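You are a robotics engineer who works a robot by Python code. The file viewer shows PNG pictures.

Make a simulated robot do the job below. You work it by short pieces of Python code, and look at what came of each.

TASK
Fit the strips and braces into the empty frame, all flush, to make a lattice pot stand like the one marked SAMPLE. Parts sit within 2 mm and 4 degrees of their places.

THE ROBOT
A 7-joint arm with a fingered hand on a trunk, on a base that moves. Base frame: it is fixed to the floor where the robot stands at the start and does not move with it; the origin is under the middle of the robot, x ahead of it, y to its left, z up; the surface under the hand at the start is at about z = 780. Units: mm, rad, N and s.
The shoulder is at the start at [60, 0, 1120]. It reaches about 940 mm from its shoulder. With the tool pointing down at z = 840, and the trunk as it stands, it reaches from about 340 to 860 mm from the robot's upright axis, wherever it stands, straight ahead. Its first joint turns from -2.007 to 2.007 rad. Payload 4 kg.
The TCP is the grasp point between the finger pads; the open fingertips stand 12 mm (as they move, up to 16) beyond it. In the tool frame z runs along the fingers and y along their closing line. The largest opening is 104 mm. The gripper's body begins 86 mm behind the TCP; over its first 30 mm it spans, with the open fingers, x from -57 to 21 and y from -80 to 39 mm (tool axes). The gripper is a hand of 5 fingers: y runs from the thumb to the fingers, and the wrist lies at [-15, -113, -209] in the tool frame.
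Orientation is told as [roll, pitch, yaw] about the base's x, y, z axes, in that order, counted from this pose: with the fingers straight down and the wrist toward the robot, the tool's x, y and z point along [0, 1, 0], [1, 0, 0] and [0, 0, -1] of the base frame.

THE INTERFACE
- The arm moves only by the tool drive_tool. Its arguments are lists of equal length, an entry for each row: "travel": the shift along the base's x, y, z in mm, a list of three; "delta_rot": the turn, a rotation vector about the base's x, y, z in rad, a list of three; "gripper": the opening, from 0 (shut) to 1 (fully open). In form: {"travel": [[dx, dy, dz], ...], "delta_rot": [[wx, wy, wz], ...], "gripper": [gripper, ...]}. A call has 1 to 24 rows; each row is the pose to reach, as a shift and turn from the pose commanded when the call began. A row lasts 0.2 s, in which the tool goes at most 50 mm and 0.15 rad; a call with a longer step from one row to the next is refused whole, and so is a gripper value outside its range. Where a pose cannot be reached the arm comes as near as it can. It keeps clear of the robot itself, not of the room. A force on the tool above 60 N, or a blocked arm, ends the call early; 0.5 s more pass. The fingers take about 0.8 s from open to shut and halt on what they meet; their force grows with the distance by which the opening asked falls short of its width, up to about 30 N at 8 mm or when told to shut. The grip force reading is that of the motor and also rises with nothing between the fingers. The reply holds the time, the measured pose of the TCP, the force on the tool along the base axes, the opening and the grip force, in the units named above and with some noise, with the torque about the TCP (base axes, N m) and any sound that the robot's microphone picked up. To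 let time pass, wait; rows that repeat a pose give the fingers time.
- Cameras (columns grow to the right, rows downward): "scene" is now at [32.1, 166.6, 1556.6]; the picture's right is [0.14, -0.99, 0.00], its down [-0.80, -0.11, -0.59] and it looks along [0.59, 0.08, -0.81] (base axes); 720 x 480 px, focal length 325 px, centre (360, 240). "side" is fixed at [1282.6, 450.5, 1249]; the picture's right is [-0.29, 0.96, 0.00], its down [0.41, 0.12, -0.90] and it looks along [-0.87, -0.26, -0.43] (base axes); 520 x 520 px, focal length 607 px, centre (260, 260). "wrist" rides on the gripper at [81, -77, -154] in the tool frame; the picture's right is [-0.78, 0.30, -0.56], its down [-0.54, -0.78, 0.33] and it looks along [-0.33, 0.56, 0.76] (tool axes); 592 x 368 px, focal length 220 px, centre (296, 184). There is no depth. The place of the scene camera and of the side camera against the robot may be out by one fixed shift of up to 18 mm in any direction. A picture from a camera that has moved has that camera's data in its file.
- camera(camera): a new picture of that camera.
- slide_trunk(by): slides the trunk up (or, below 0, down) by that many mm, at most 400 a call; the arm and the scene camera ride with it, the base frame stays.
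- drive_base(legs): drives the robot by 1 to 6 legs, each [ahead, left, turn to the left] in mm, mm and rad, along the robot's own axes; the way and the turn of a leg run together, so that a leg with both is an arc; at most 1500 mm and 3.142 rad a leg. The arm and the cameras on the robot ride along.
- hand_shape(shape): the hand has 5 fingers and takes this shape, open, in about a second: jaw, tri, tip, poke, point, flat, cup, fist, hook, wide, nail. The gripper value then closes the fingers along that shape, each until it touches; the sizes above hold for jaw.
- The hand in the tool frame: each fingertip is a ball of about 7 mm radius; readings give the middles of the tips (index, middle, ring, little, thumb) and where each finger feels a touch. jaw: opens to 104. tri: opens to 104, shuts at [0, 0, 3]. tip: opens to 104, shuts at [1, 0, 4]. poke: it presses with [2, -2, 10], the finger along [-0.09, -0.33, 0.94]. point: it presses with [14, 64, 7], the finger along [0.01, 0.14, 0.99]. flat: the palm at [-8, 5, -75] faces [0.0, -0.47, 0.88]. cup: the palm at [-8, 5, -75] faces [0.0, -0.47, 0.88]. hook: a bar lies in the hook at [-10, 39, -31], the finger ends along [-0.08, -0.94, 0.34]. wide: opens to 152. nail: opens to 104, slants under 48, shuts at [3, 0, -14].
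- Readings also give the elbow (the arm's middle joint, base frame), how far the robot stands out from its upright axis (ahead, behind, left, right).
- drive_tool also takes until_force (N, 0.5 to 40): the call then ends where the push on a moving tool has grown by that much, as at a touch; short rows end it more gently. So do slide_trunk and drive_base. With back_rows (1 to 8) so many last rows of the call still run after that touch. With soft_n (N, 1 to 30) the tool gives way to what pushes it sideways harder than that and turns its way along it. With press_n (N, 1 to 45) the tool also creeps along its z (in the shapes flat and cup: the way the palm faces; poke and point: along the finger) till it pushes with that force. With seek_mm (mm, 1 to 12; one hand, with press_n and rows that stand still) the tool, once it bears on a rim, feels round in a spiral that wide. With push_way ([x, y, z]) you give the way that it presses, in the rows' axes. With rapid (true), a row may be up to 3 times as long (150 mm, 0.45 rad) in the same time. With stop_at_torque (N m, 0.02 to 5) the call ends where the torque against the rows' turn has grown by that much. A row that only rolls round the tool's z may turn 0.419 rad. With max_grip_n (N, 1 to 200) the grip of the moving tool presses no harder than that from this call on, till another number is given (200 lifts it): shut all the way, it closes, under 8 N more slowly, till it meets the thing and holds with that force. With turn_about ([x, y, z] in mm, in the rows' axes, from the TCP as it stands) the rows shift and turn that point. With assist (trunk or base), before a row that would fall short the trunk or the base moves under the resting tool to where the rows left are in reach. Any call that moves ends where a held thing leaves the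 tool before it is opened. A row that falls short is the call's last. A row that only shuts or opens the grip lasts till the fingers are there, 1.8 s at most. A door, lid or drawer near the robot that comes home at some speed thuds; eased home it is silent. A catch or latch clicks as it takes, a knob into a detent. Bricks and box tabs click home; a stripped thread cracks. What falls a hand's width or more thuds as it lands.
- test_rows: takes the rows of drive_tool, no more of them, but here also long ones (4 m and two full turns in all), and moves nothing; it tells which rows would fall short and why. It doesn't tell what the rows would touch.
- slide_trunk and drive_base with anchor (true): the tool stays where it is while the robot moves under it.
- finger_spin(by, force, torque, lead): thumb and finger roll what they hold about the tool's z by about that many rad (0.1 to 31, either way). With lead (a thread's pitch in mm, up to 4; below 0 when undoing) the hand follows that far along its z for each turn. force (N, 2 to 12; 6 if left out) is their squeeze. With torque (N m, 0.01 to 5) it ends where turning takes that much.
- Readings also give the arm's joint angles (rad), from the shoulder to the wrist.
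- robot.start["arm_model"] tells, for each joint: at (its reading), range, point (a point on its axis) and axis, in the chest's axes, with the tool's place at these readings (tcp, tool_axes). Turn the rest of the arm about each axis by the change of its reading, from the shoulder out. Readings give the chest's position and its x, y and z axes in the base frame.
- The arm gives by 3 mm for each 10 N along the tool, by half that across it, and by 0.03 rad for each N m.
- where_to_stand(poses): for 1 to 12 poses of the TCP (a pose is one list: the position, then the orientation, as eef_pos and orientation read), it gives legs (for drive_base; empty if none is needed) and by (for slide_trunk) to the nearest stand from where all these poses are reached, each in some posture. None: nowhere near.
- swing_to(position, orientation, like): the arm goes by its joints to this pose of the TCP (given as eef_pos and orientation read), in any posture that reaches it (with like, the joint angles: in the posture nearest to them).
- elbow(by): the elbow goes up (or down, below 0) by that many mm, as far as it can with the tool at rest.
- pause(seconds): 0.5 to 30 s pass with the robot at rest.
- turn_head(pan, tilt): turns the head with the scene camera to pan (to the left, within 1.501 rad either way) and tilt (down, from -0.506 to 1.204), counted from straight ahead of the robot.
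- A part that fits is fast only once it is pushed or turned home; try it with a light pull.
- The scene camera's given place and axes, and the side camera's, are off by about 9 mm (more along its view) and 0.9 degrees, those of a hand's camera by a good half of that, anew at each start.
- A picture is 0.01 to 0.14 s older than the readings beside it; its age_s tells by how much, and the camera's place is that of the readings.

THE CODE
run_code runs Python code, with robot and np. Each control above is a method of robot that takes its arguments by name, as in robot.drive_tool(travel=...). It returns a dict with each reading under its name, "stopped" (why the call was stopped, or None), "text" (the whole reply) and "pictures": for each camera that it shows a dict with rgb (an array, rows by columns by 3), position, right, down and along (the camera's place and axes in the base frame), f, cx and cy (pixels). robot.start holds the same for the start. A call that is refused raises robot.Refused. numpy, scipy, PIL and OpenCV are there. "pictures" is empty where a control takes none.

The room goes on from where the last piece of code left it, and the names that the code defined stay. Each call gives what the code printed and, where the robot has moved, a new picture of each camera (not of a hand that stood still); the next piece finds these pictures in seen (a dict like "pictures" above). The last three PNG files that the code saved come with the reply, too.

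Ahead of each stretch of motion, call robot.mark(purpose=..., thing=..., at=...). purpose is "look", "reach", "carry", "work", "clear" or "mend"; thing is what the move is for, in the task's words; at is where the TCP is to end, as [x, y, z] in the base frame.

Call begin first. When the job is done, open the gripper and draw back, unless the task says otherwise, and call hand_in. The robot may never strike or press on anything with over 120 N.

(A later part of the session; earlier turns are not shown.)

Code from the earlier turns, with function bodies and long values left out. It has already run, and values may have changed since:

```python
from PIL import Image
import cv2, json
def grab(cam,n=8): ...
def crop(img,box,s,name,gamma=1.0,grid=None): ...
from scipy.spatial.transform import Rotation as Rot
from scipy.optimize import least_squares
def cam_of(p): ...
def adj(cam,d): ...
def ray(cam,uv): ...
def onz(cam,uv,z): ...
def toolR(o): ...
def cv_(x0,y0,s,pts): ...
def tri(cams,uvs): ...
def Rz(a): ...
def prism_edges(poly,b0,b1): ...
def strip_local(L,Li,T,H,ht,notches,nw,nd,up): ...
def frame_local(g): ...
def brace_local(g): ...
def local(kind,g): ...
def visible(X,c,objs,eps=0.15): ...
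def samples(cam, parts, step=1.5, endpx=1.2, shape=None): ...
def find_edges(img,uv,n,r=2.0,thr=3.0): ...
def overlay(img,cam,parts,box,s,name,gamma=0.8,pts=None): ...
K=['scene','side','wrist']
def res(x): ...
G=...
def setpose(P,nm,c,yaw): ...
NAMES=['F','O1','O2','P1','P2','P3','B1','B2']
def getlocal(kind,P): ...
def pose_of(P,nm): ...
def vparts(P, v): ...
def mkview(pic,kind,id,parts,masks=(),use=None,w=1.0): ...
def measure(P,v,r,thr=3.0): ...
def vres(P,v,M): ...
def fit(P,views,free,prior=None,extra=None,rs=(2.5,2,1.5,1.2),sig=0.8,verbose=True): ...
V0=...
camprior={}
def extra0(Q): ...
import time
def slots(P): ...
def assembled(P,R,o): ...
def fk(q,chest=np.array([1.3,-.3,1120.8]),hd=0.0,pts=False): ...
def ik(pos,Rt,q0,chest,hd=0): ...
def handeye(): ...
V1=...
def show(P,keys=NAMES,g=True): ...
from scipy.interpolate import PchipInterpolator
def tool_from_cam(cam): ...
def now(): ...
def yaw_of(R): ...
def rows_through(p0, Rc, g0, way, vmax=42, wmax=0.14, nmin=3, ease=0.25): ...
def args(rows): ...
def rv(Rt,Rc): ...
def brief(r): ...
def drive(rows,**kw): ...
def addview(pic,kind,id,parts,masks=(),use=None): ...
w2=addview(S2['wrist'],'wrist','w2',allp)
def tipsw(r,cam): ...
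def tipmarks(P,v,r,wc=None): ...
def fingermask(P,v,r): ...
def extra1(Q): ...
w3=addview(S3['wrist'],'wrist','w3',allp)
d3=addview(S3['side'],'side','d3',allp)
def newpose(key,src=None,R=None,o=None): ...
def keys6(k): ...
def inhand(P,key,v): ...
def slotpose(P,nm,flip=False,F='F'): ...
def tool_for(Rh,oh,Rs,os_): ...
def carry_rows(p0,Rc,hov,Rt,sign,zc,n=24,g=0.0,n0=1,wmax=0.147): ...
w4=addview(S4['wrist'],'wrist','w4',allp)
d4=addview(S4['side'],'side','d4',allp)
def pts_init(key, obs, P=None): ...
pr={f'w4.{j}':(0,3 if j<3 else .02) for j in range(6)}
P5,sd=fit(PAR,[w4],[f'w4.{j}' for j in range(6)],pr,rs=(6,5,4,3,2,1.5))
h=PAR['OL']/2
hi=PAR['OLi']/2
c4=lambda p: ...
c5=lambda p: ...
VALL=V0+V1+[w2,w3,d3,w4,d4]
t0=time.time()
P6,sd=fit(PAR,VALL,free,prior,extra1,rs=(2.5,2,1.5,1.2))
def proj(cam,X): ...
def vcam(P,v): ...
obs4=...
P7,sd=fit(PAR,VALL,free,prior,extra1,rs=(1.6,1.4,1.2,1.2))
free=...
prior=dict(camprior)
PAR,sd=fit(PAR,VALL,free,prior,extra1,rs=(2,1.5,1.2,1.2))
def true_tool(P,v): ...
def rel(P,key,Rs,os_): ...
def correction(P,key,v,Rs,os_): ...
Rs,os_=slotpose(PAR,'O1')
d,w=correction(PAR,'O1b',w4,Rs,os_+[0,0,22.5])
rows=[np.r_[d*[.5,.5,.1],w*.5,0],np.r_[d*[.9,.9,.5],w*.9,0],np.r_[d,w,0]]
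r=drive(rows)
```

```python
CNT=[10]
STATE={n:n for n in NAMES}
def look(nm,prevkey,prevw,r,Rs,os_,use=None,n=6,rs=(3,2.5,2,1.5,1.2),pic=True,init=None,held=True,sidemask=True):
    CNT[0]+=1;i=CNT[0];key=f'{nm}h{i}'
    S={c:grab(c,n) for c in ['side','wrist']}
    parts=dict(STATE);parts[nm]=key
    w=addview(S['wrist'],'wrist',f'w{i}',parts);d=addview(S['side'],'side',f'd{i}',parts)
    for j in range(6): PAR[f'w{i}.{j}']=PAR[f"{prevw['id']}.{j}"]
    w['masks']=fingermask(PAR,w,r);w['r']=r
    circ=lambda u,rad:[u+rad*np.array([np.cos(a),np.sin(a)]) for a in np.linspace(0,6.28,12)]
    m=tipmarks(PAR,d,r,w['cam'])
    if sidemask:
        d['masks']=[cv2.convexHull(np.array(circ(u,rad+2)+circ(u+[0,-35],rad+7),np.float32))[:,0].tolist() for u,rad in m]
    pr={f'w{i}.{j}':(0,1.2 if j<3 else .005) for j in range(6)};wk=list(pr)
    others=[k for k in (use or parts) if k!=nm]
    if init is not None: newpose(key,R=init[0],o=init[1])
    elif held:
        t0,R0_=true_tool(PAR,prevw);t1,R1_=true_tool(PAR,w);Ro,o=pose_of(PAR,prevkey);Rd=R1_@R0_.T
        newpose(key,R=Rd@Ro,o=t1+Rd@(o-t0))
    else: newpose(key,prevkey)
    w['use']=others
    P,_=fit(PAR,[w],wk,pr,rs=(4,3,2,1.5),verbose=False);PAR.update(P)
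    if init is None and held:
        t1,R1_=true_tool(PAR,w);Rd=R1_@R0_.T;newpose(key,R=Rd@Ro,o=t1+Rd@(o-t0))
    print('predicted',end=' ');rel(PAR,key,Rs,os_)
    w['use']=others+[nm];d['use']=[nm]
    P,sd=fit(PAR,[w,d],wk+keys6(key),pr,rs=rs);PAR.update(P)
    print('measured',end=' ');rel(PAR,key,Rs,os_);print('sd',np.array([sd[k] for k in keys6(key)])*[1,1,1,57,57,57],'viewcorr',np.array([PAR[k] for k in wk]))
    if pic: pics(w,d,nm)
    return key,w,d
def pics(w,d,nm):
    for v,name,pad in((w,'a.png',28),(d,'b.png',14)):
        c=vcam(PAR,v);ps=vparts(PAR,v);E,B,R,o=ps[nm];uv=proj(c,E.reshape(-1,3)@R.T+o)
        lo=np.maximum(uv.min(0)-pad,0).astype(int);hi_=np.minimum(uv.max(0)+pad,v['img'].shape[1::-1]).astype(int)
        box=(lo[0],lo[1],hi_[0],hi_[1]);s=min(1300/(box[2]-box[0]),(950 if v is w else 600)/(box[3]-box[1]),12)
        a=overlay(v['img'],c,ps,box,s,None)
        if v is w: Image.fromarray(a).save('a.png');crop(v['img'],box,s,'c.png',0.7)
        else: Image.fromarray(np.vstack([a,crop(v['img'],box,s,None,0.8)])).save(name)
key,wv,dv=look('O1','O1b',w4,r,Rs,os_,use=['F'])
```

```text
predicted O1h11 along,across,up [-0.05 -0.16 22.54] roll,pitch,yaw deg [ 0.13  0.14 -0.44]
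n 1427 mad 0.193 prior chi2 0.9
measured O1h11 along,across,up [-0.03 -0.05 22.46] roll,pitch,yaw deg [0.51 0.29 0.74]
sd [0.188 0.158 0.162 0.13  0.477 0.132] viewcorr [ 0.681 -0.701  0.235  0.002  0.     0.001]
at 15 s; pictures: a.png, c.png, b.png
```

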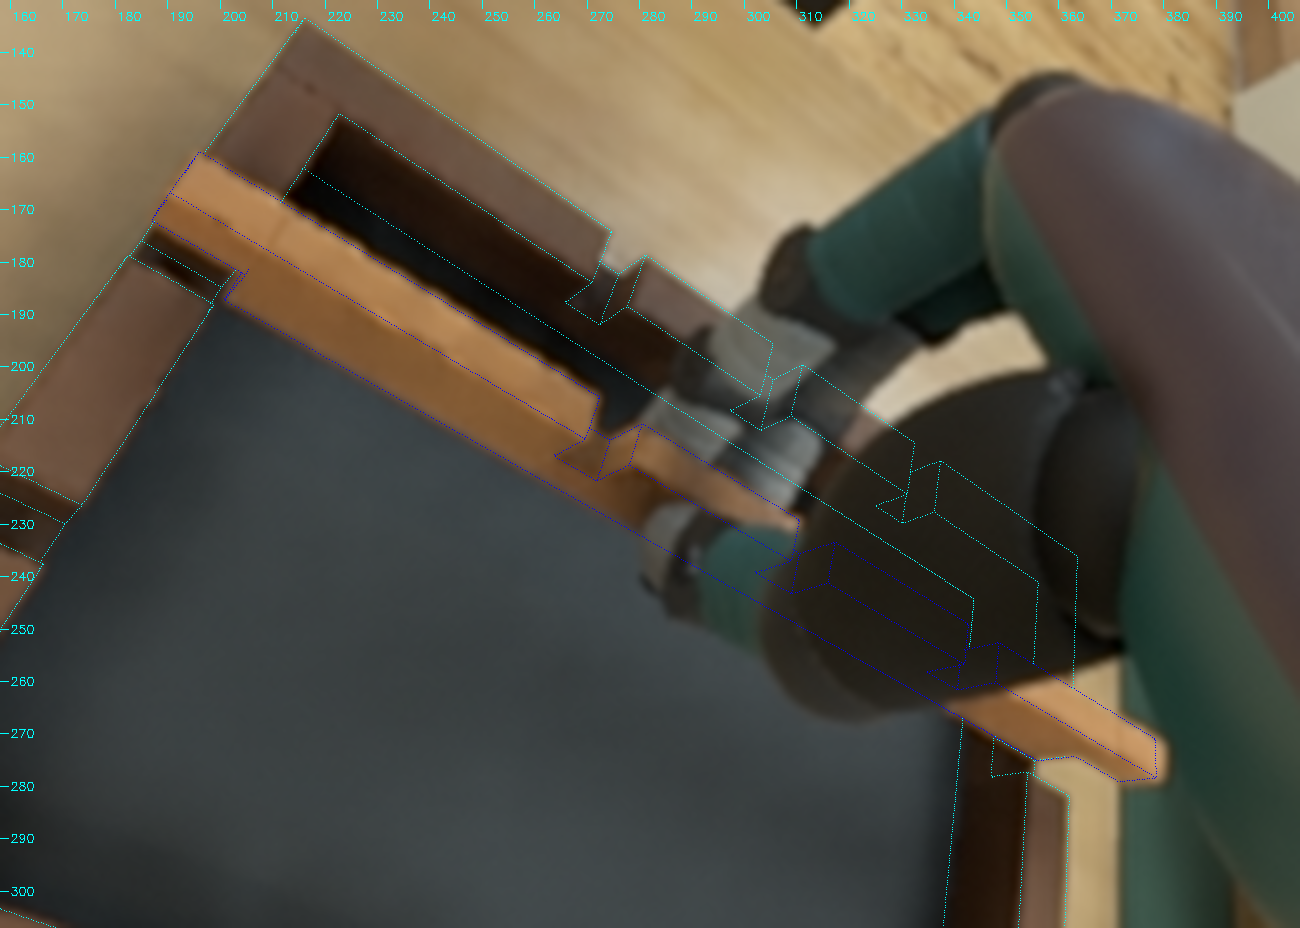

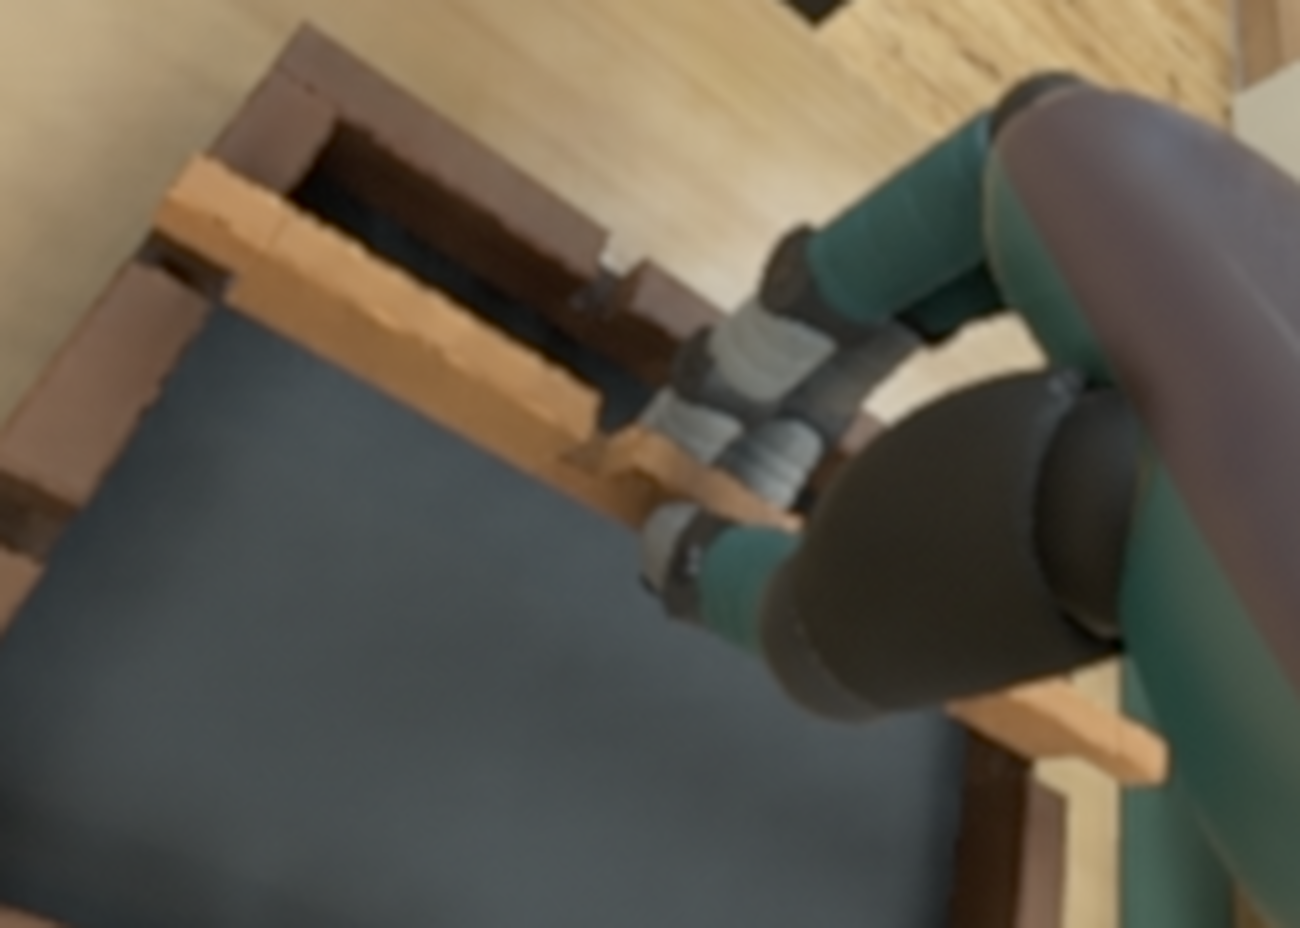

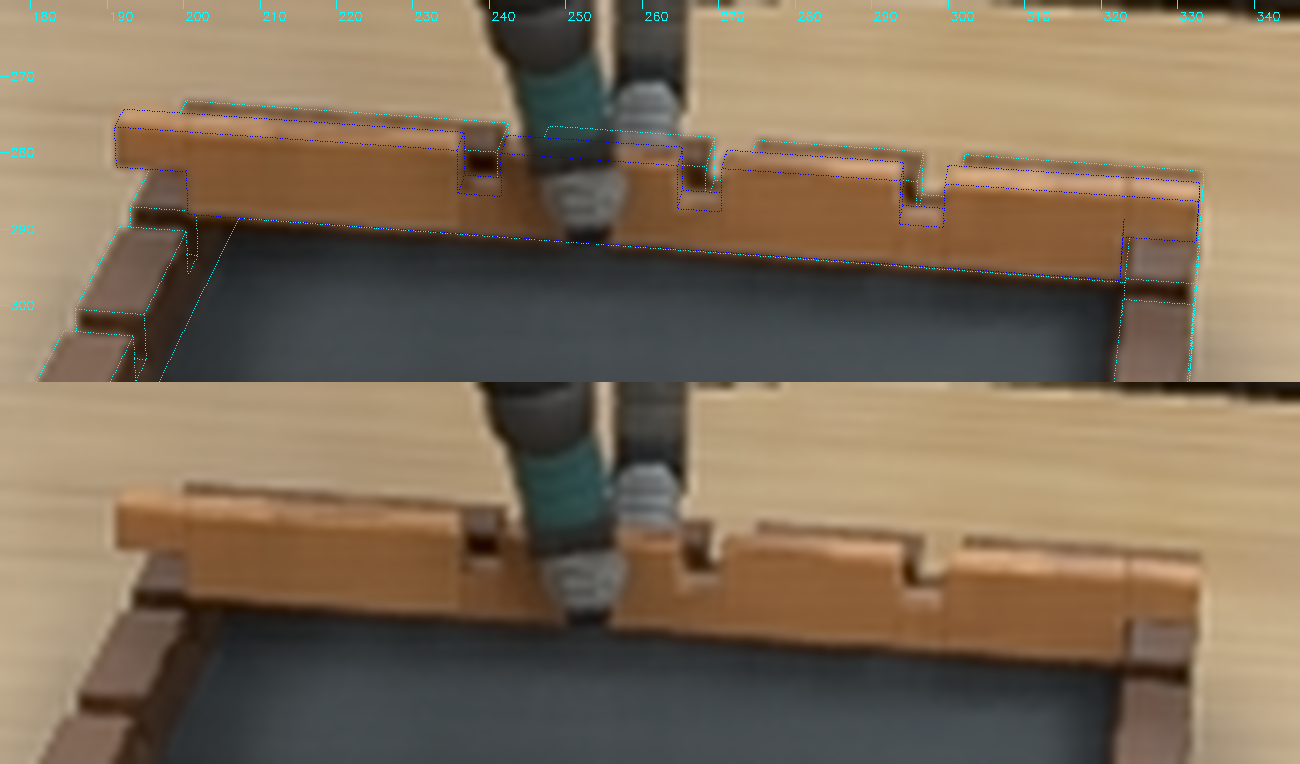

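```python
def descend_rows(d,w,step=2.2,nfix=2,g=0.0):
    n=max(int(np.ceil(abs(d[2])/step)),nfix);rows=[]
    for i in range(1,n+1):
        s=min(1,i/nfix);rows.append(np.r_[d[0]*s,d[1]*s,d[2]*i/n,np.array(w)*s,g])
    return rows
d,w=correction(PAR,key,wv,Rs,os_+[0,0,12]);print(d,np.degrees(w))
r=drive(descend_rows(d,w,2.2,1),until_force=3)
key,wv,dv=look('O1',key,wv,r,Rs,os_,use=['F'])
```

```text
[ -0.192   0.017 -10.526] [ 0.358 -0.461 -0.737]
{'stopped': None, 'time_s': 16.8, 'eef_pos': [501.8, 200.0, 819.5], 'orientation': [-0.048, -0.086, -3.023], 'wrist_force': [0.1, -0.6, 0.4], 'ft_torque': [0.0, -0.01, 0.02], 'gripper_width': 1.5, 'grip_force': 14.9}
['fingertips: [[7.9, 8.0, 3.6], [-8.8, 7.8, 4.3], [-25.4, -3.5, -64.5], [-37.4, -5.2, -70.0], [-0.2, -9.4, 3.1]]', 'touch: [[8.0, 2.8, 3.6], [-9.2, 3.4, 4.8], -, -, [-0.1, -5.6, 3.8]]', 'joint angles: [-0.473, 1.445, -0.984, 1.056, 0.798, 1.792, 2.594]', 'elbow: [341.2, 357.5, 1166.6]', "joints allow a turn about the tool's z of: [0.524, -6.283]"]
tool [499.009 202.231 819.167] [  -2.862   -5.014 -173.041]
predicted O1h12 along,across,up [ 0.18 -0.38 12.02] roll,pitch,yaw deg [ 0.07 -0.18  0.26]
n 1460 mad 0.195 prior chi2 2.2
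measured O1h12 along,across,up [ 0.11 -0.68 12.3 ] roll,pitch,yaw deg [ 0.77 -0.13  0.31]
sd [0.179 0.14  0.163 0.128 0.447 0.133] viewcorr [-0.981 -0.337 -1.262  0.002  0.     0.002]
at 17 s; pictures: scene, wrist, side, a.png, c.png, b.png
```

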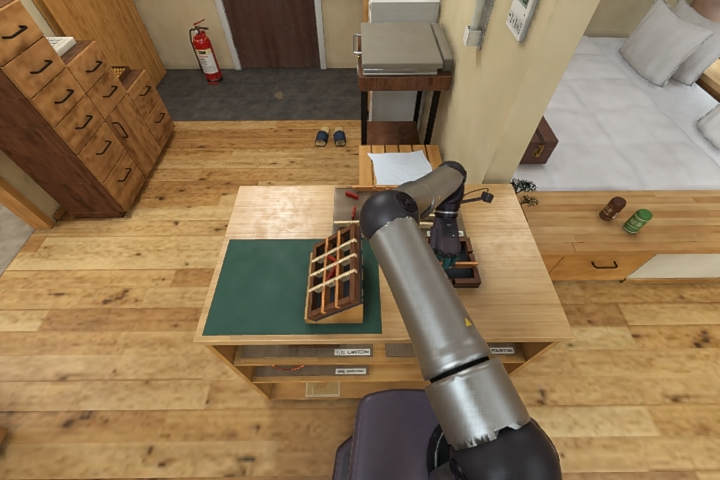

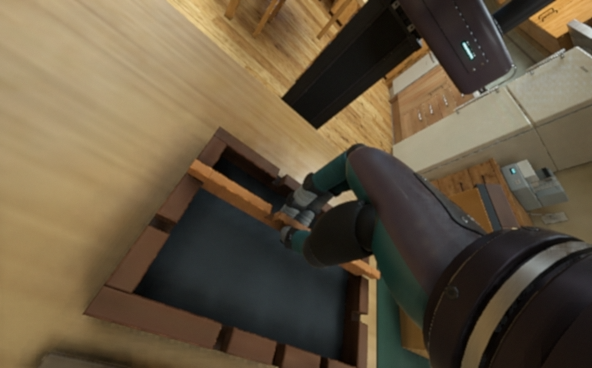

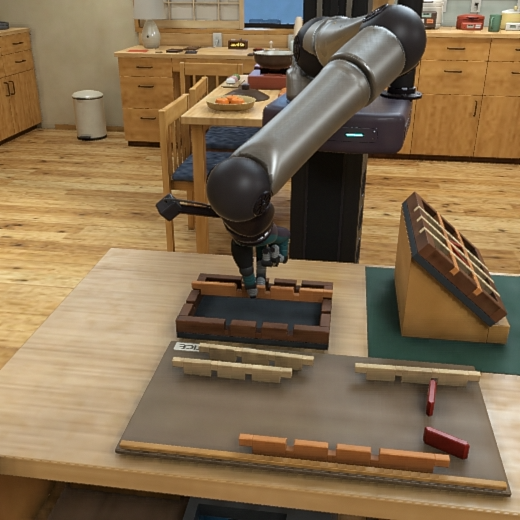

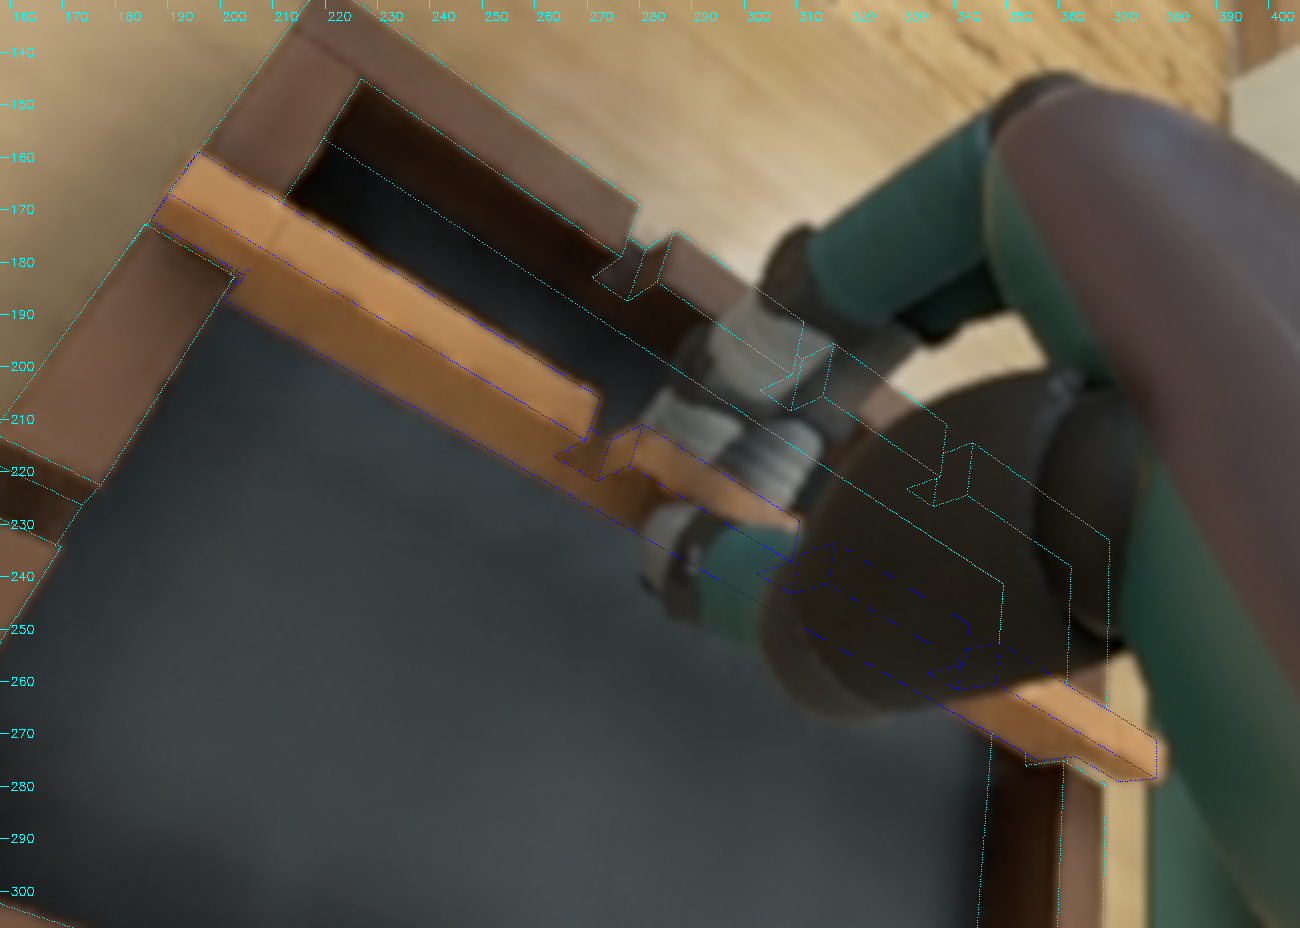

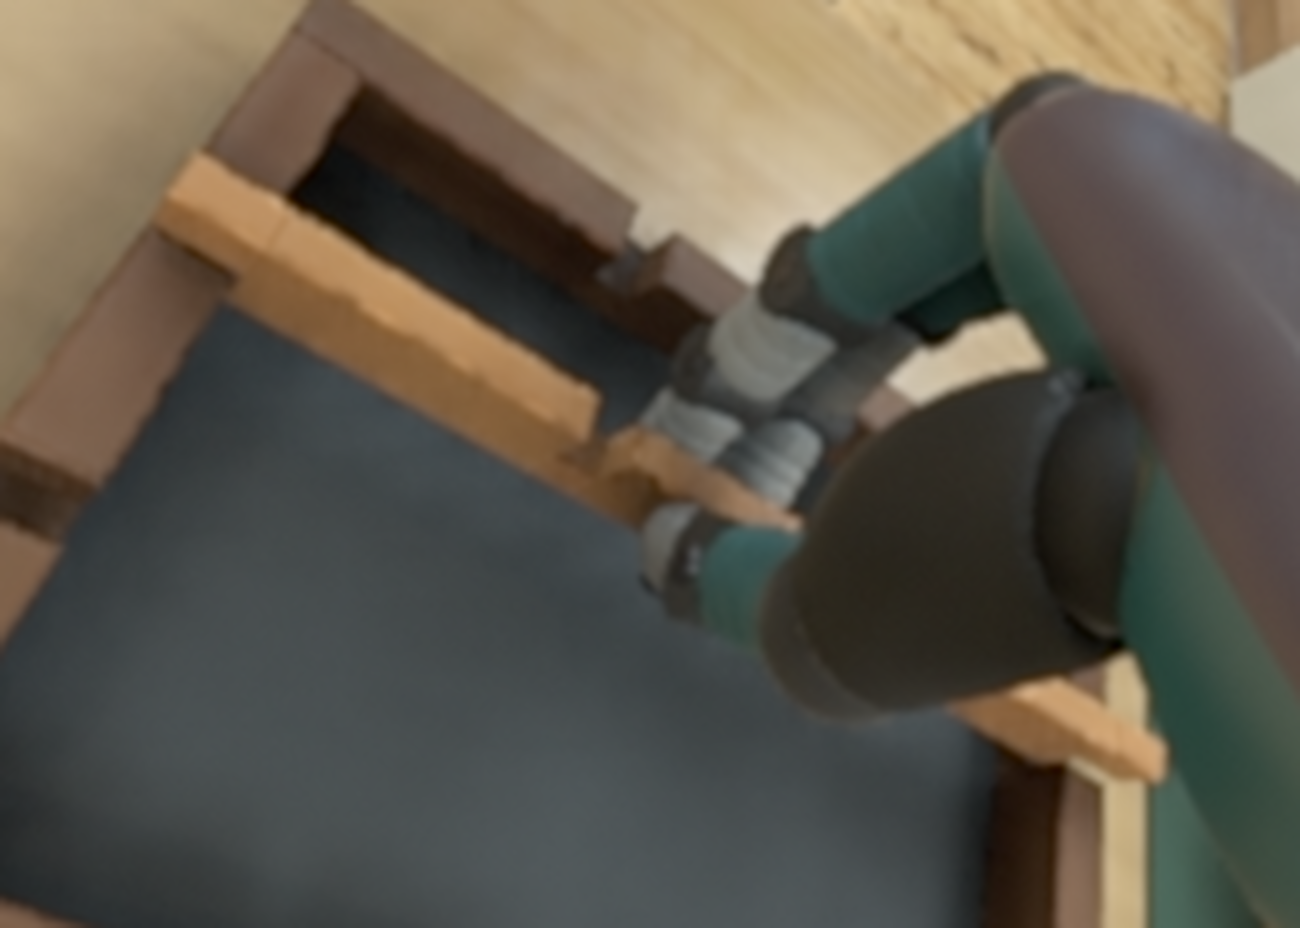

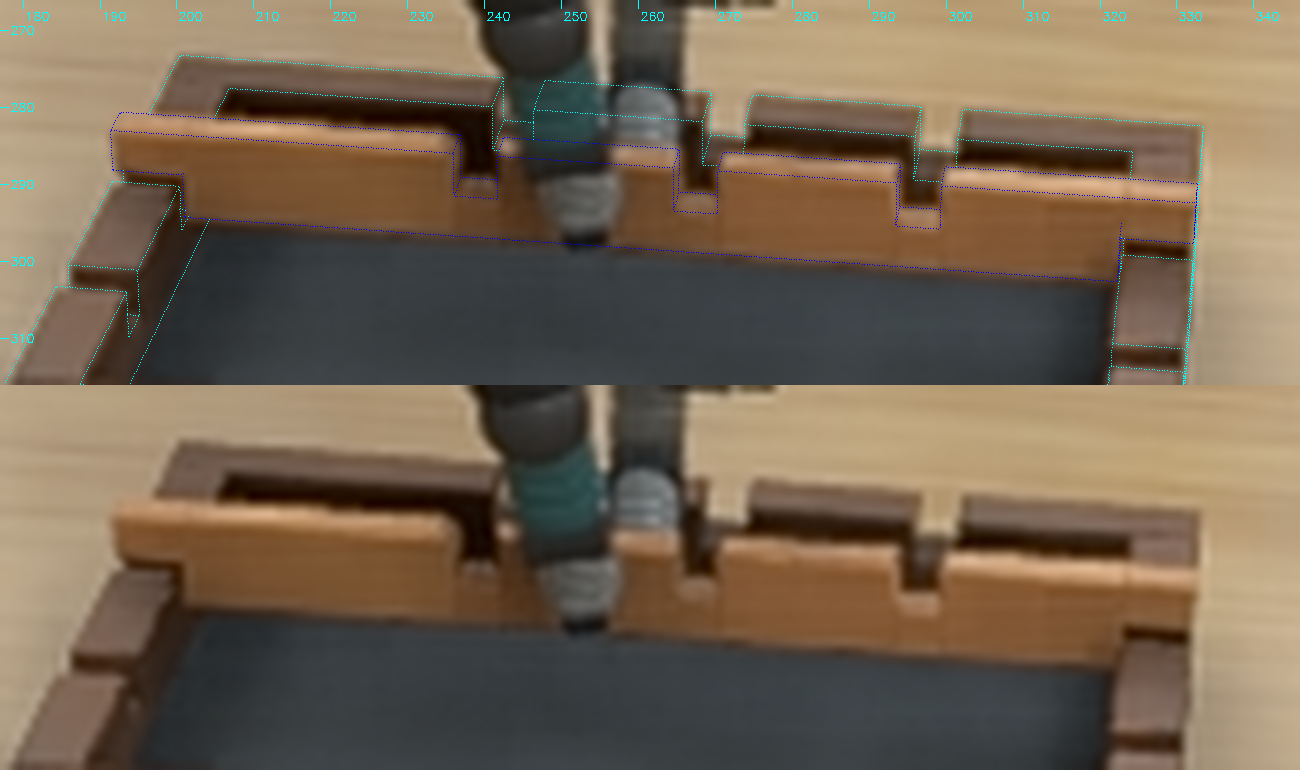

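```python
d,w=correction(PAR,key,wv,Rs,os_+[0,0,-0.3]);print(d,np.degrees(w))
rows=[np.r_[d[0],d[1],-z,w,0] for z in [0.7,2,3.3,4.8,6.5,8.5,10.5,11.7,-d[2]]]
r=drive(rows,until_force=3)
key,wv,dv=look('O1',key,wv,r,Rs,os_,use=['F'])
```

```text
[ -0.696  -0.212 -12.575] [-0.021 -0.781 -0.313]
{'stopped': None, 'time_s': 19.2, 'eef_pos': [500.5, 199.7, 807.2], 'orientation': [-0.046, -0.068, -3.031], 'wrist_force': [-1.1, 0.7, 1.6], 'ft_torque': [-0.03, 0.01, 0.0], 'gripper_width': 2.1, 'grip_force': 15.0}
['fingertips: [[9.5, 6.8, 4.1], [-8.8, 7.8, 4.3], [-25.4, -3.5, -64.5], [-37.4, -5.2, -70.0], [-0.2, -9.4, 3.1]]', 'touch: [[9.6, 2.0, 3.8], [-10.2, 3.2, 2.6], -, -, [1.5, -5.1, 2.6]]', 'joint angles: [-0.48, 1.475, -1.002, 1.065, 0.841, 1.766, 2.588]', 'elbow: [341.3, 360.4, 1156.2]', "joints allow a turn about the tool's z of: [0.524, -3.491]"]
tool [498.988 199.995 805.891] [  -2.823   -3.971 -173.54 ]
predicted O1h13 along,across,up [-0.16  0.06 -0.11] roll,pitch,yaw deg [-0.3   0.02 -0.17]
n 1455 mad 0.168 prior chi2 2.4
measured O1h13 along,across,up [-0.28 -0.28  0.37] roll,pitch,yaw deg [0.48 0.   0.08]
sd [0.181 0.142 0.166 0.134 0.435 0.14 ] viewcorr [ 1.397  0.09  -0.859  0.002 -0.001  0.003]
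at 19 s; pictures: scene, wrist, side, a.png, c.png, b.png
```

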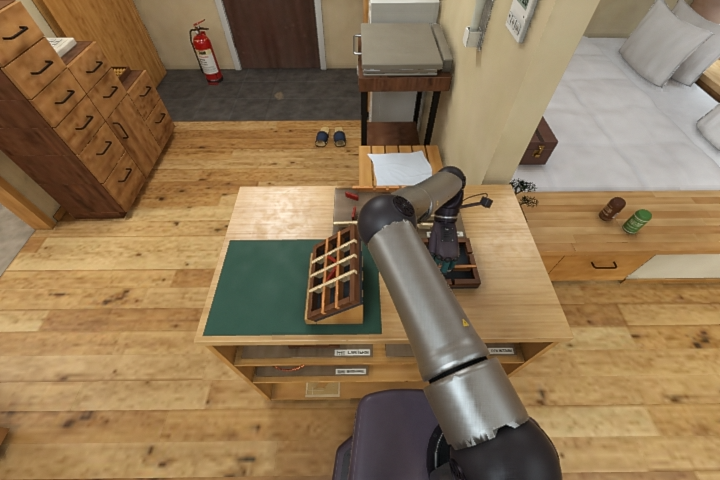

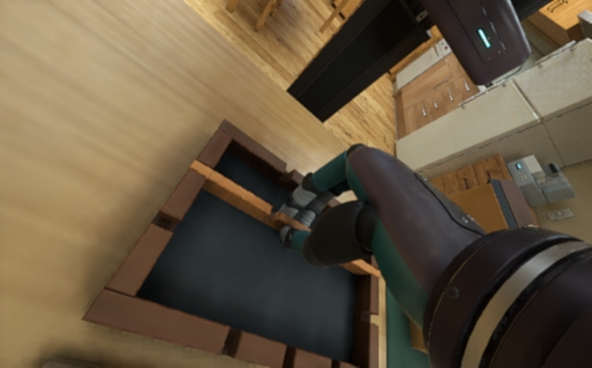

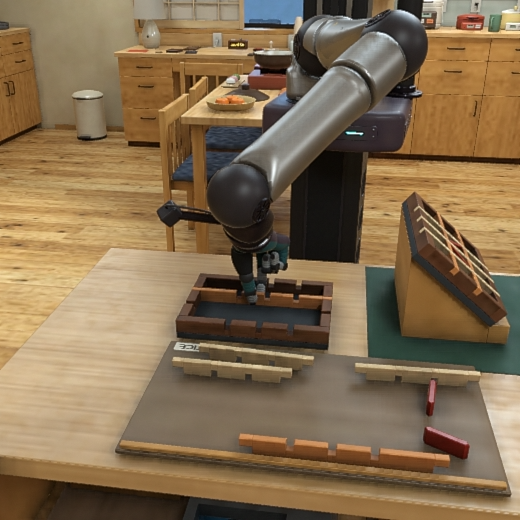

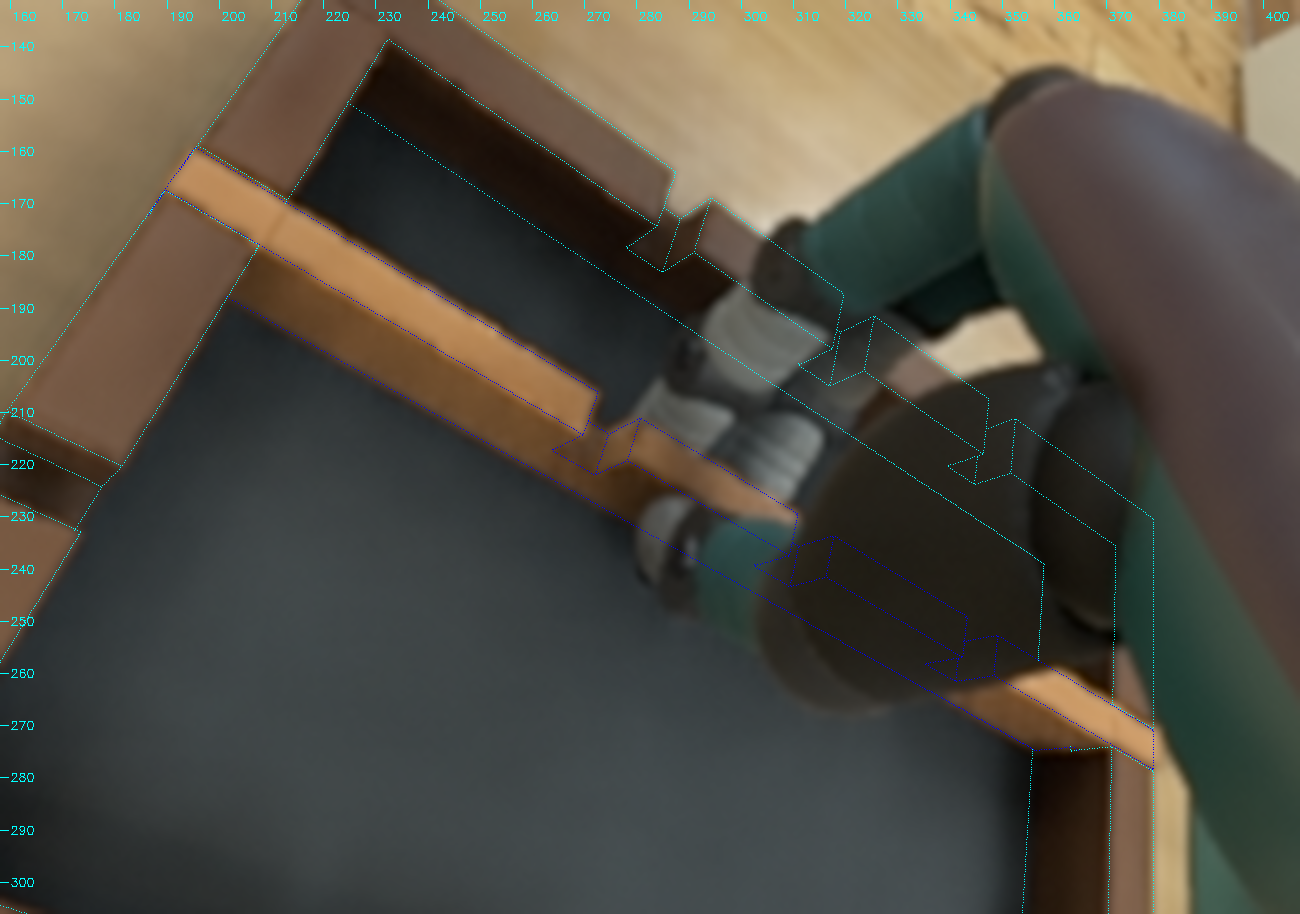

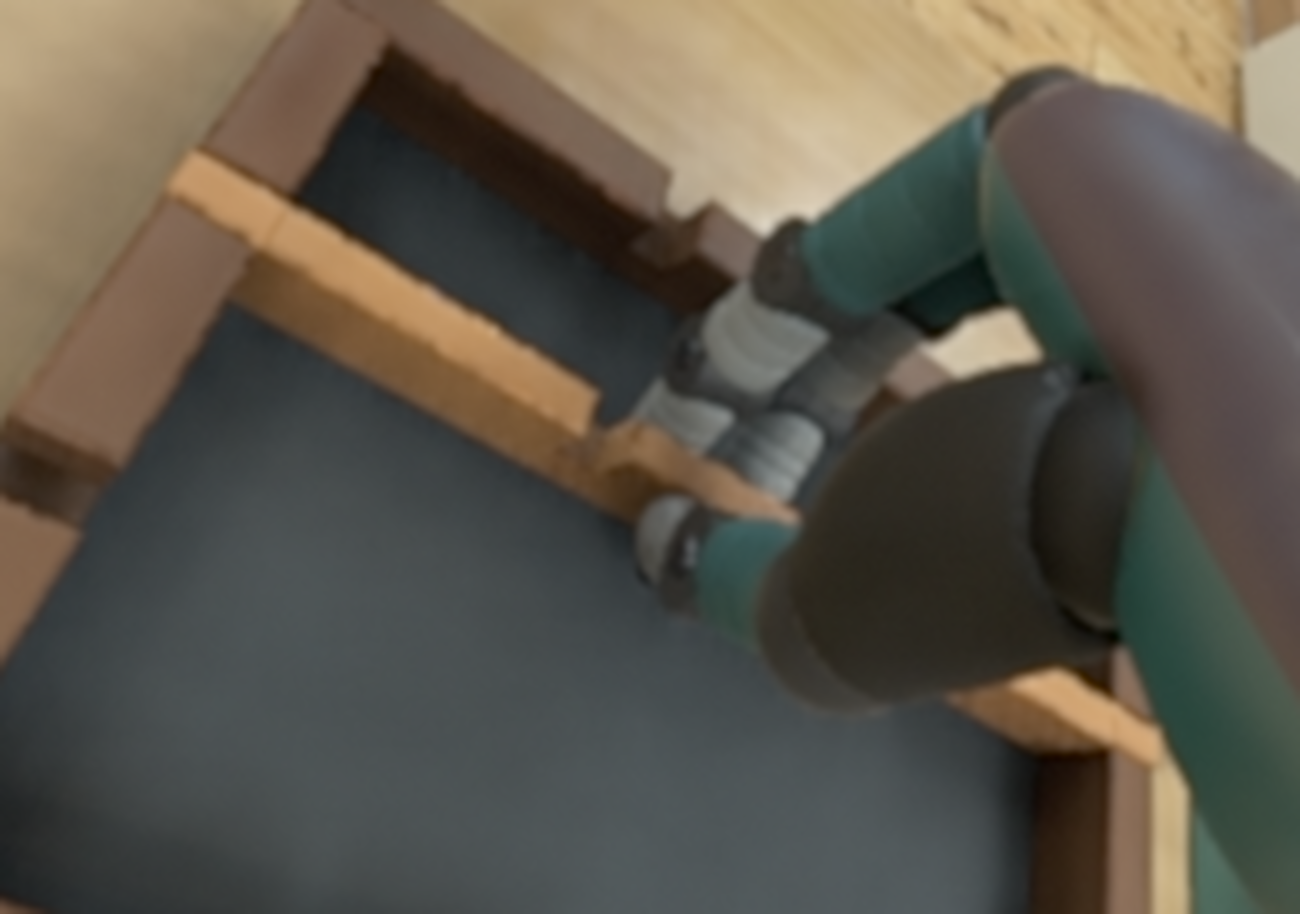

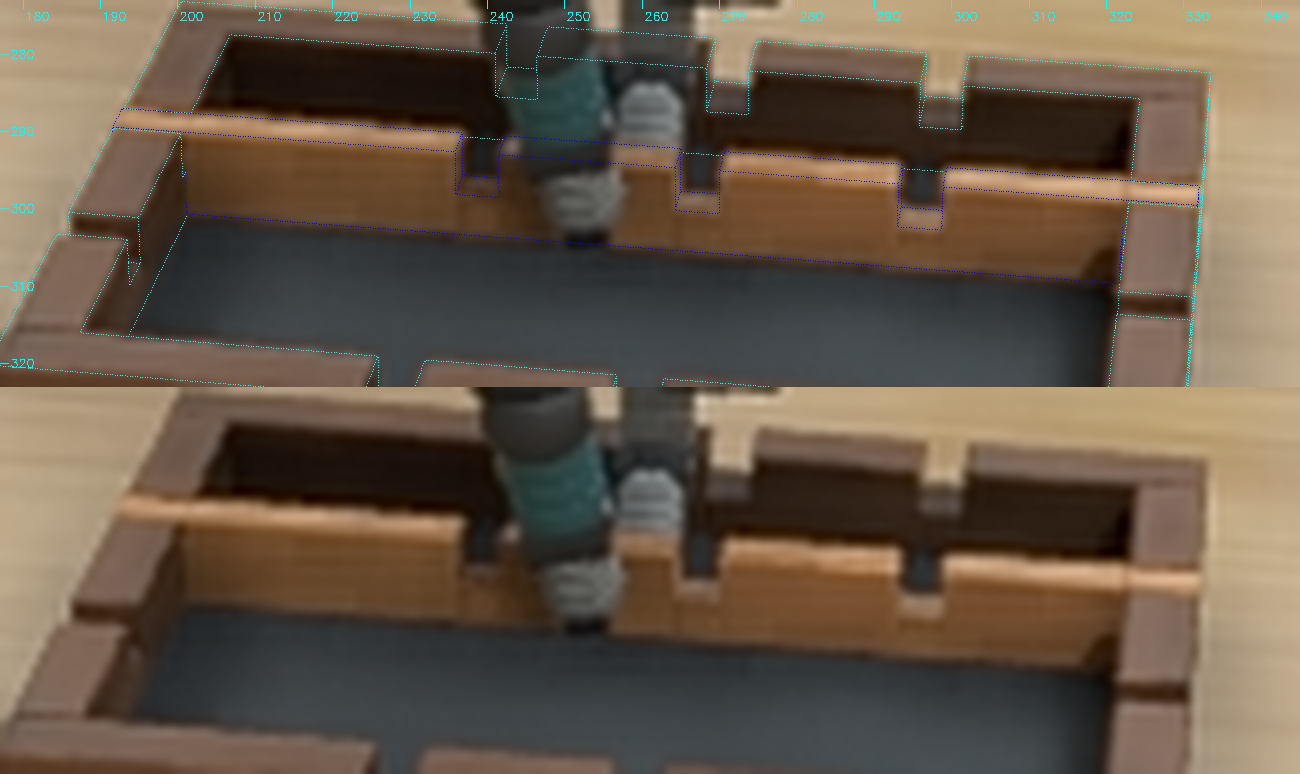

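```python
newpose('O1s',R=Rs,o=os_);STATE['O1']='O1s'
crop(w3['img'],(0,40,180,140),8,'a.png',0.9,10)
crop(V0[1]['img'],(440,465,520,505),14,'b.png',0.9,5)
crop(w2['img'],(20,75,200,160),8,'c.png',0.9,10)
```

```text
at 19 s; pictures: a.png, b.png, c.png
```

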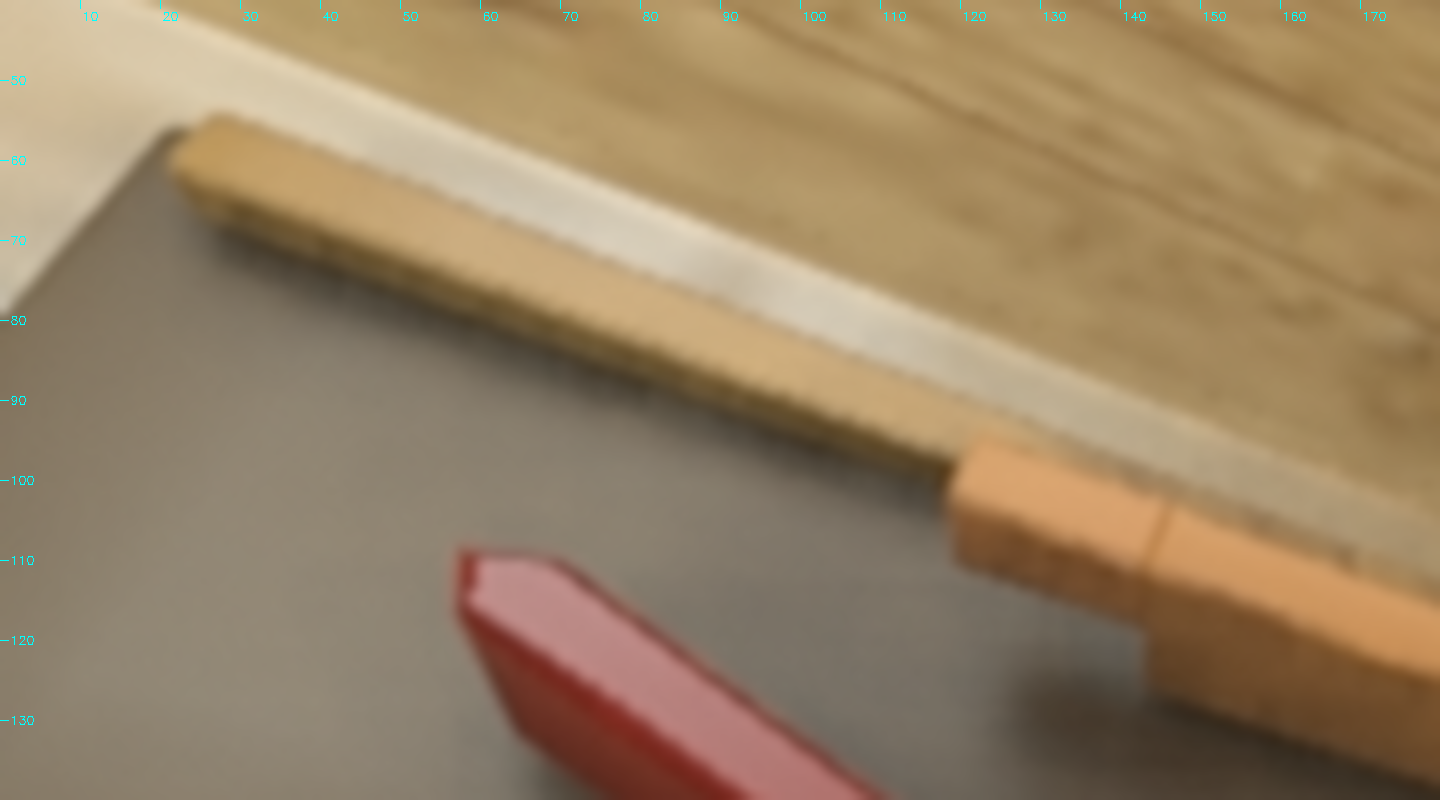

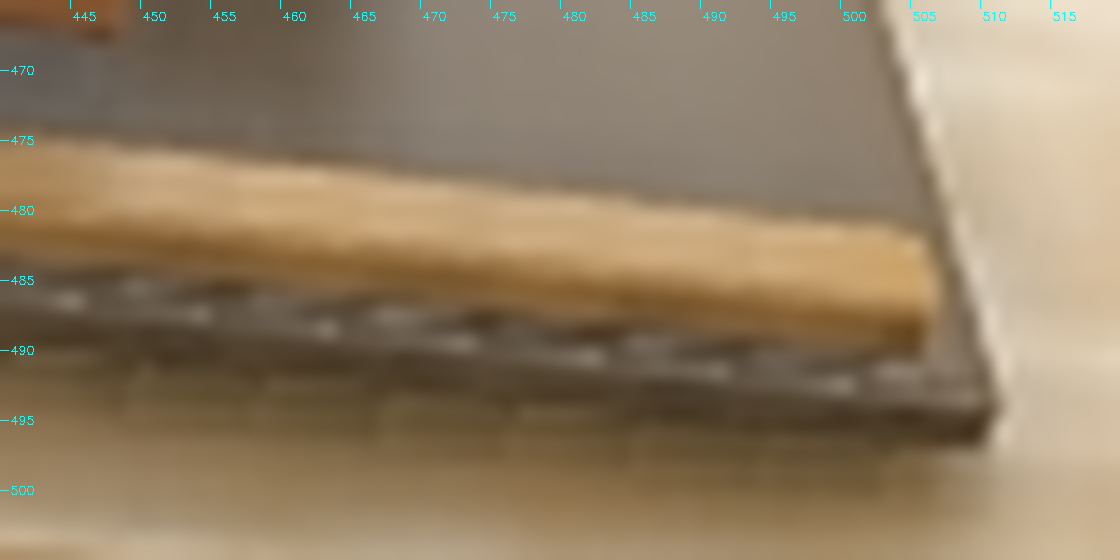

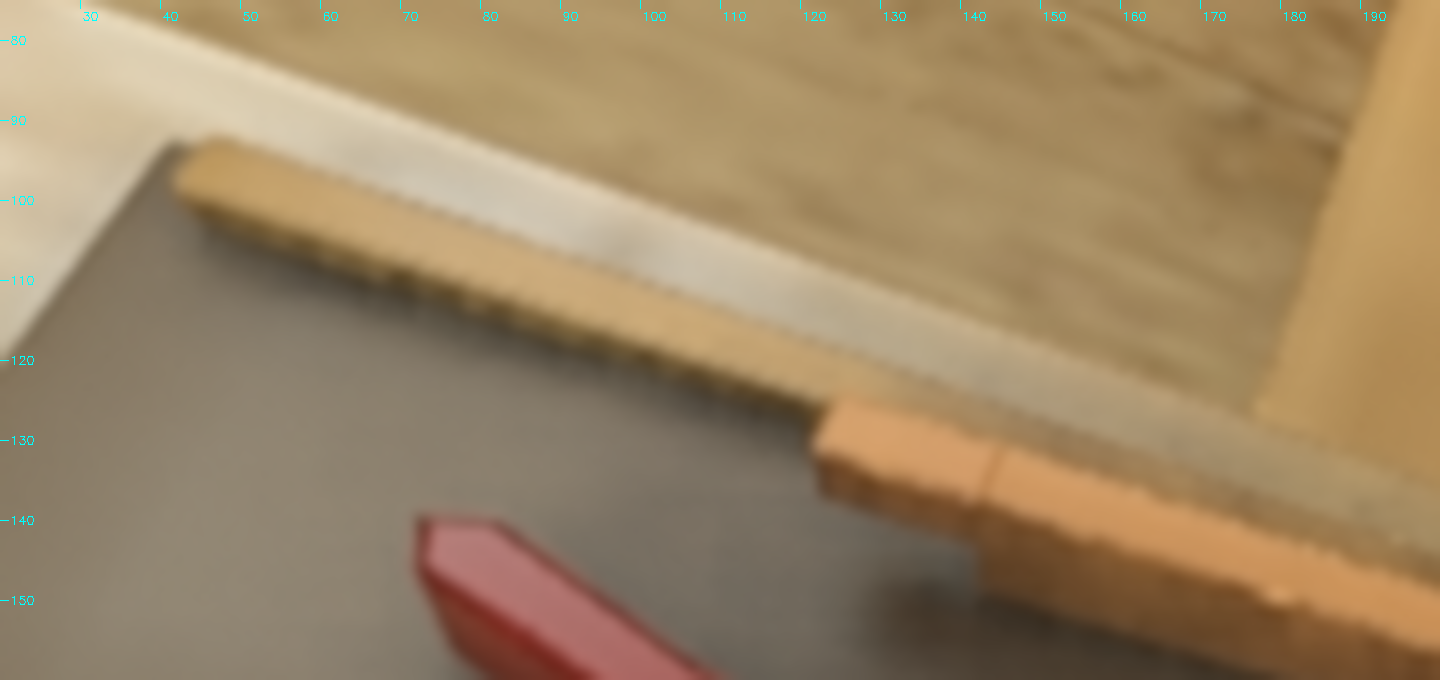

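```python
cw3,cw2,cd=vcam(PAR,w3),vcam(PAR,w2),vcam(PAR,V0[1])
R2,o2=pose_of(PAR,'O2')
for a,b,c in [((20.8,61),(41.2,98),(505.8,481.3)),((27,54),(46.5,91.7),(507.2,487.3))]:
    X=tri([cw3,cw2,cd],[a,b,c]);print(X,R2.T@(X-o2))
X=onz(cd,(506,490.3),788);print(R2.T@(X-o2))
X=onz(cw3,(27,68.5),788);print(R2.T@(X-o2))
```

```text
[780.852 547.512 793.994] [-162.061    9.776  -13.442]
[787.967 548.576 793.321] [-162.125   16.969  -14.115]
[-162.522   15.415  -19.436]
[-160.617    9.879  -19.436]
at 19 s; pictures: none, as the robot has not moved
```

```python
t,Rc=true_tool(PAR,wv)
robot.mark(purpose="clear",thing="first orange strip",at=(t+[0,0,30]).round(1).tolist())
rows=[np.r_[0,0,0,0,0,0,.17],np.r_[0,0,1,0,0,0,.19],np.r_[0,0,10,0,0,0,.2],np.r_[3,3,30,0,0,.06,.2]]
r=drive(rows)
p0,Rc=now()
R2,o2=pose_of(PAR,'O2');Rt=toolR([0,np.radians(-4.5),PAR['O2.yaw']+np.pi/2])
gO2=o2+R2@np.array([-12,0,0])+Rt@np.array([0,0.5,0])+[0,0,-2.0]
hov=gO2+[0,0,20]
def fly_rows(p0,Rc,tgt,Rt,sign,zc,g0,g1,n=None,wmax=0.146,vmax=45):
    dy=(yaw_of(Rt)[2]-yaw_of(Rc)[2]+np.pi)%(2*np.pi)-np.pi
    if sign and np.sign(dy)!=sign: dy+=sign*2*np.pi
    tilt=Rot.from_matrix(Rt@(Rz(dy)@Rc).T).as_rotvec()
    dist=np.linalg.norm((tgt-p0)[:2])
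    if n is None: n=int(min(24,max(np.ceil(abs(dy)/wmax+1.6),np.ceil(1.5*dist/vmax)+2,5)))
    v=np.ones(n);v[0]=.6;v[-1]=.25;v[-2]=.75;s=np.cumsum(v)/v.sum()
    k=np.arange(1,n+1);u=np.clip(k/(n-0.7),0,1);u=u*u*(3-2*u)
    zs=PchipInterpolator([0,.3*n,.65*n,n],[p0[2],zc,zc,tgt[2]])(k)
    rows=[]
    for i in range(n):
        wv_=(Rot.from_rotvec(tilt*s[i])*Rot.from_rotvec([0,0,dy*s[i]])).as_rotvec()
        if wv_[2]*dy<0 and np.linalg.norm(wv_)>2: wv_=wv_-2*np.pi*wv_/np.linalg.norm(wv_)
        rows.append(np.r_[(tgt-p0)[:2]*u[i],zs[i]-p0[2],wv_,g0+(g1-g0)*min(1,2*s[i])])
    rows=np.array(rows)
    st_=[(Rot.from_rotvec(a)*Rot.from_rotvec(b).inv()).magnitude() for a,b in zip(rows[:,3:6],np.r_[[[0,0,0]],rows[:-1,3:6]])]
    print(n,'rows; max turn',round(max(st_),3),'max step',np.linalg.norm(np.diff(np.r_[[[0,0,0]],rows[:,:3]],axis=0),axis=1).max().round(1))
    return rows
rows=fly_rows(p0,Rc,hov,Rt,+1,858,.2,.2)
tr=robot.test_rows(**args(rows));print(tr['text'])
if 'every row is in reach' in tr['text']:
    robot.mark(purpose="reach",thing="second orange strip",at=gO2.round(1).tolist())
    r=drive(rows);print(hov)
```

```text
{'stopped': None, 'time_s': 21.1, 'eef_pos': [503.5, 202.4, 836.3], 'orientation': [-0.048, -0.068, -2.973], 'wrist_force': [0.1, 0.2, 0.7], 'ft_torque': [-0.02, 0.02, -0.01], 'gripper_width': 18.7, 'grip_force': 0.0}
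['fingertips: [[8.9, 16.9, 5.8], [-9.4, 16.5, 4.0], [-25.0, -6.9, -54.8], [-36.1, -8.2, -62.7], [-0.2, -17.5, 2.7]]', 'joint angles: [-0.504, 1.424, -1.019, 1.082, 0.789, 1.789, 2.543]', 'elbow: [335.7, 371.0, 1172.5]', "joints allow a turn about the tool's z of: [0.524, -6.283]"]
tool [502.797 202.78  836.718] [  -2.908   -3.903 -170.322]
23 rows; max turn 0.144 max step 23.4
every row is in reach
fingertips at the last pose, as now bent (base frame): [[809.0, 409.0, 821.0], [811.0, 391.0, 822.0], [785.0, 370.0, 879.0], [785.0, 359.0, 886.0], [775.0, 395.0, 820.0]]
{'stopped': None, 'time_s': 26.2, 'eef_pos': [792.2, 396.8, 824.4], 'orientation': [0.002, -0.078, 0.143], 'wrist_force': [-0.5, -0.2, 0.3], 'ft_torque': [0.05, 0.03, 0.0], 'gripper_width': 18.7, 'grip_force': 0.1}
['fingertips: [[8.9, 16.9, 5.8], [-9.4, 16.5, 4.0], [-25.0, -6.9, -54.8], [-36.1, -8.2, -62.7], [-0.2, -17.5, 2.7]]', 'joint angles: [-0.358, 1.41, -0.326, 0.672, 0.396, 0.37, -0.037]', 'elbow: [355.2, 320.3, 1187.0]', "joints allow a turn about the tool's z of: [0.698, -0.698]"]
tool [793.032 397.193 825.611] [ 0.031 -4.509  8.292]
[792.554 397.62  825.475]
at 26 s; pictures: scene, wrist, side
```

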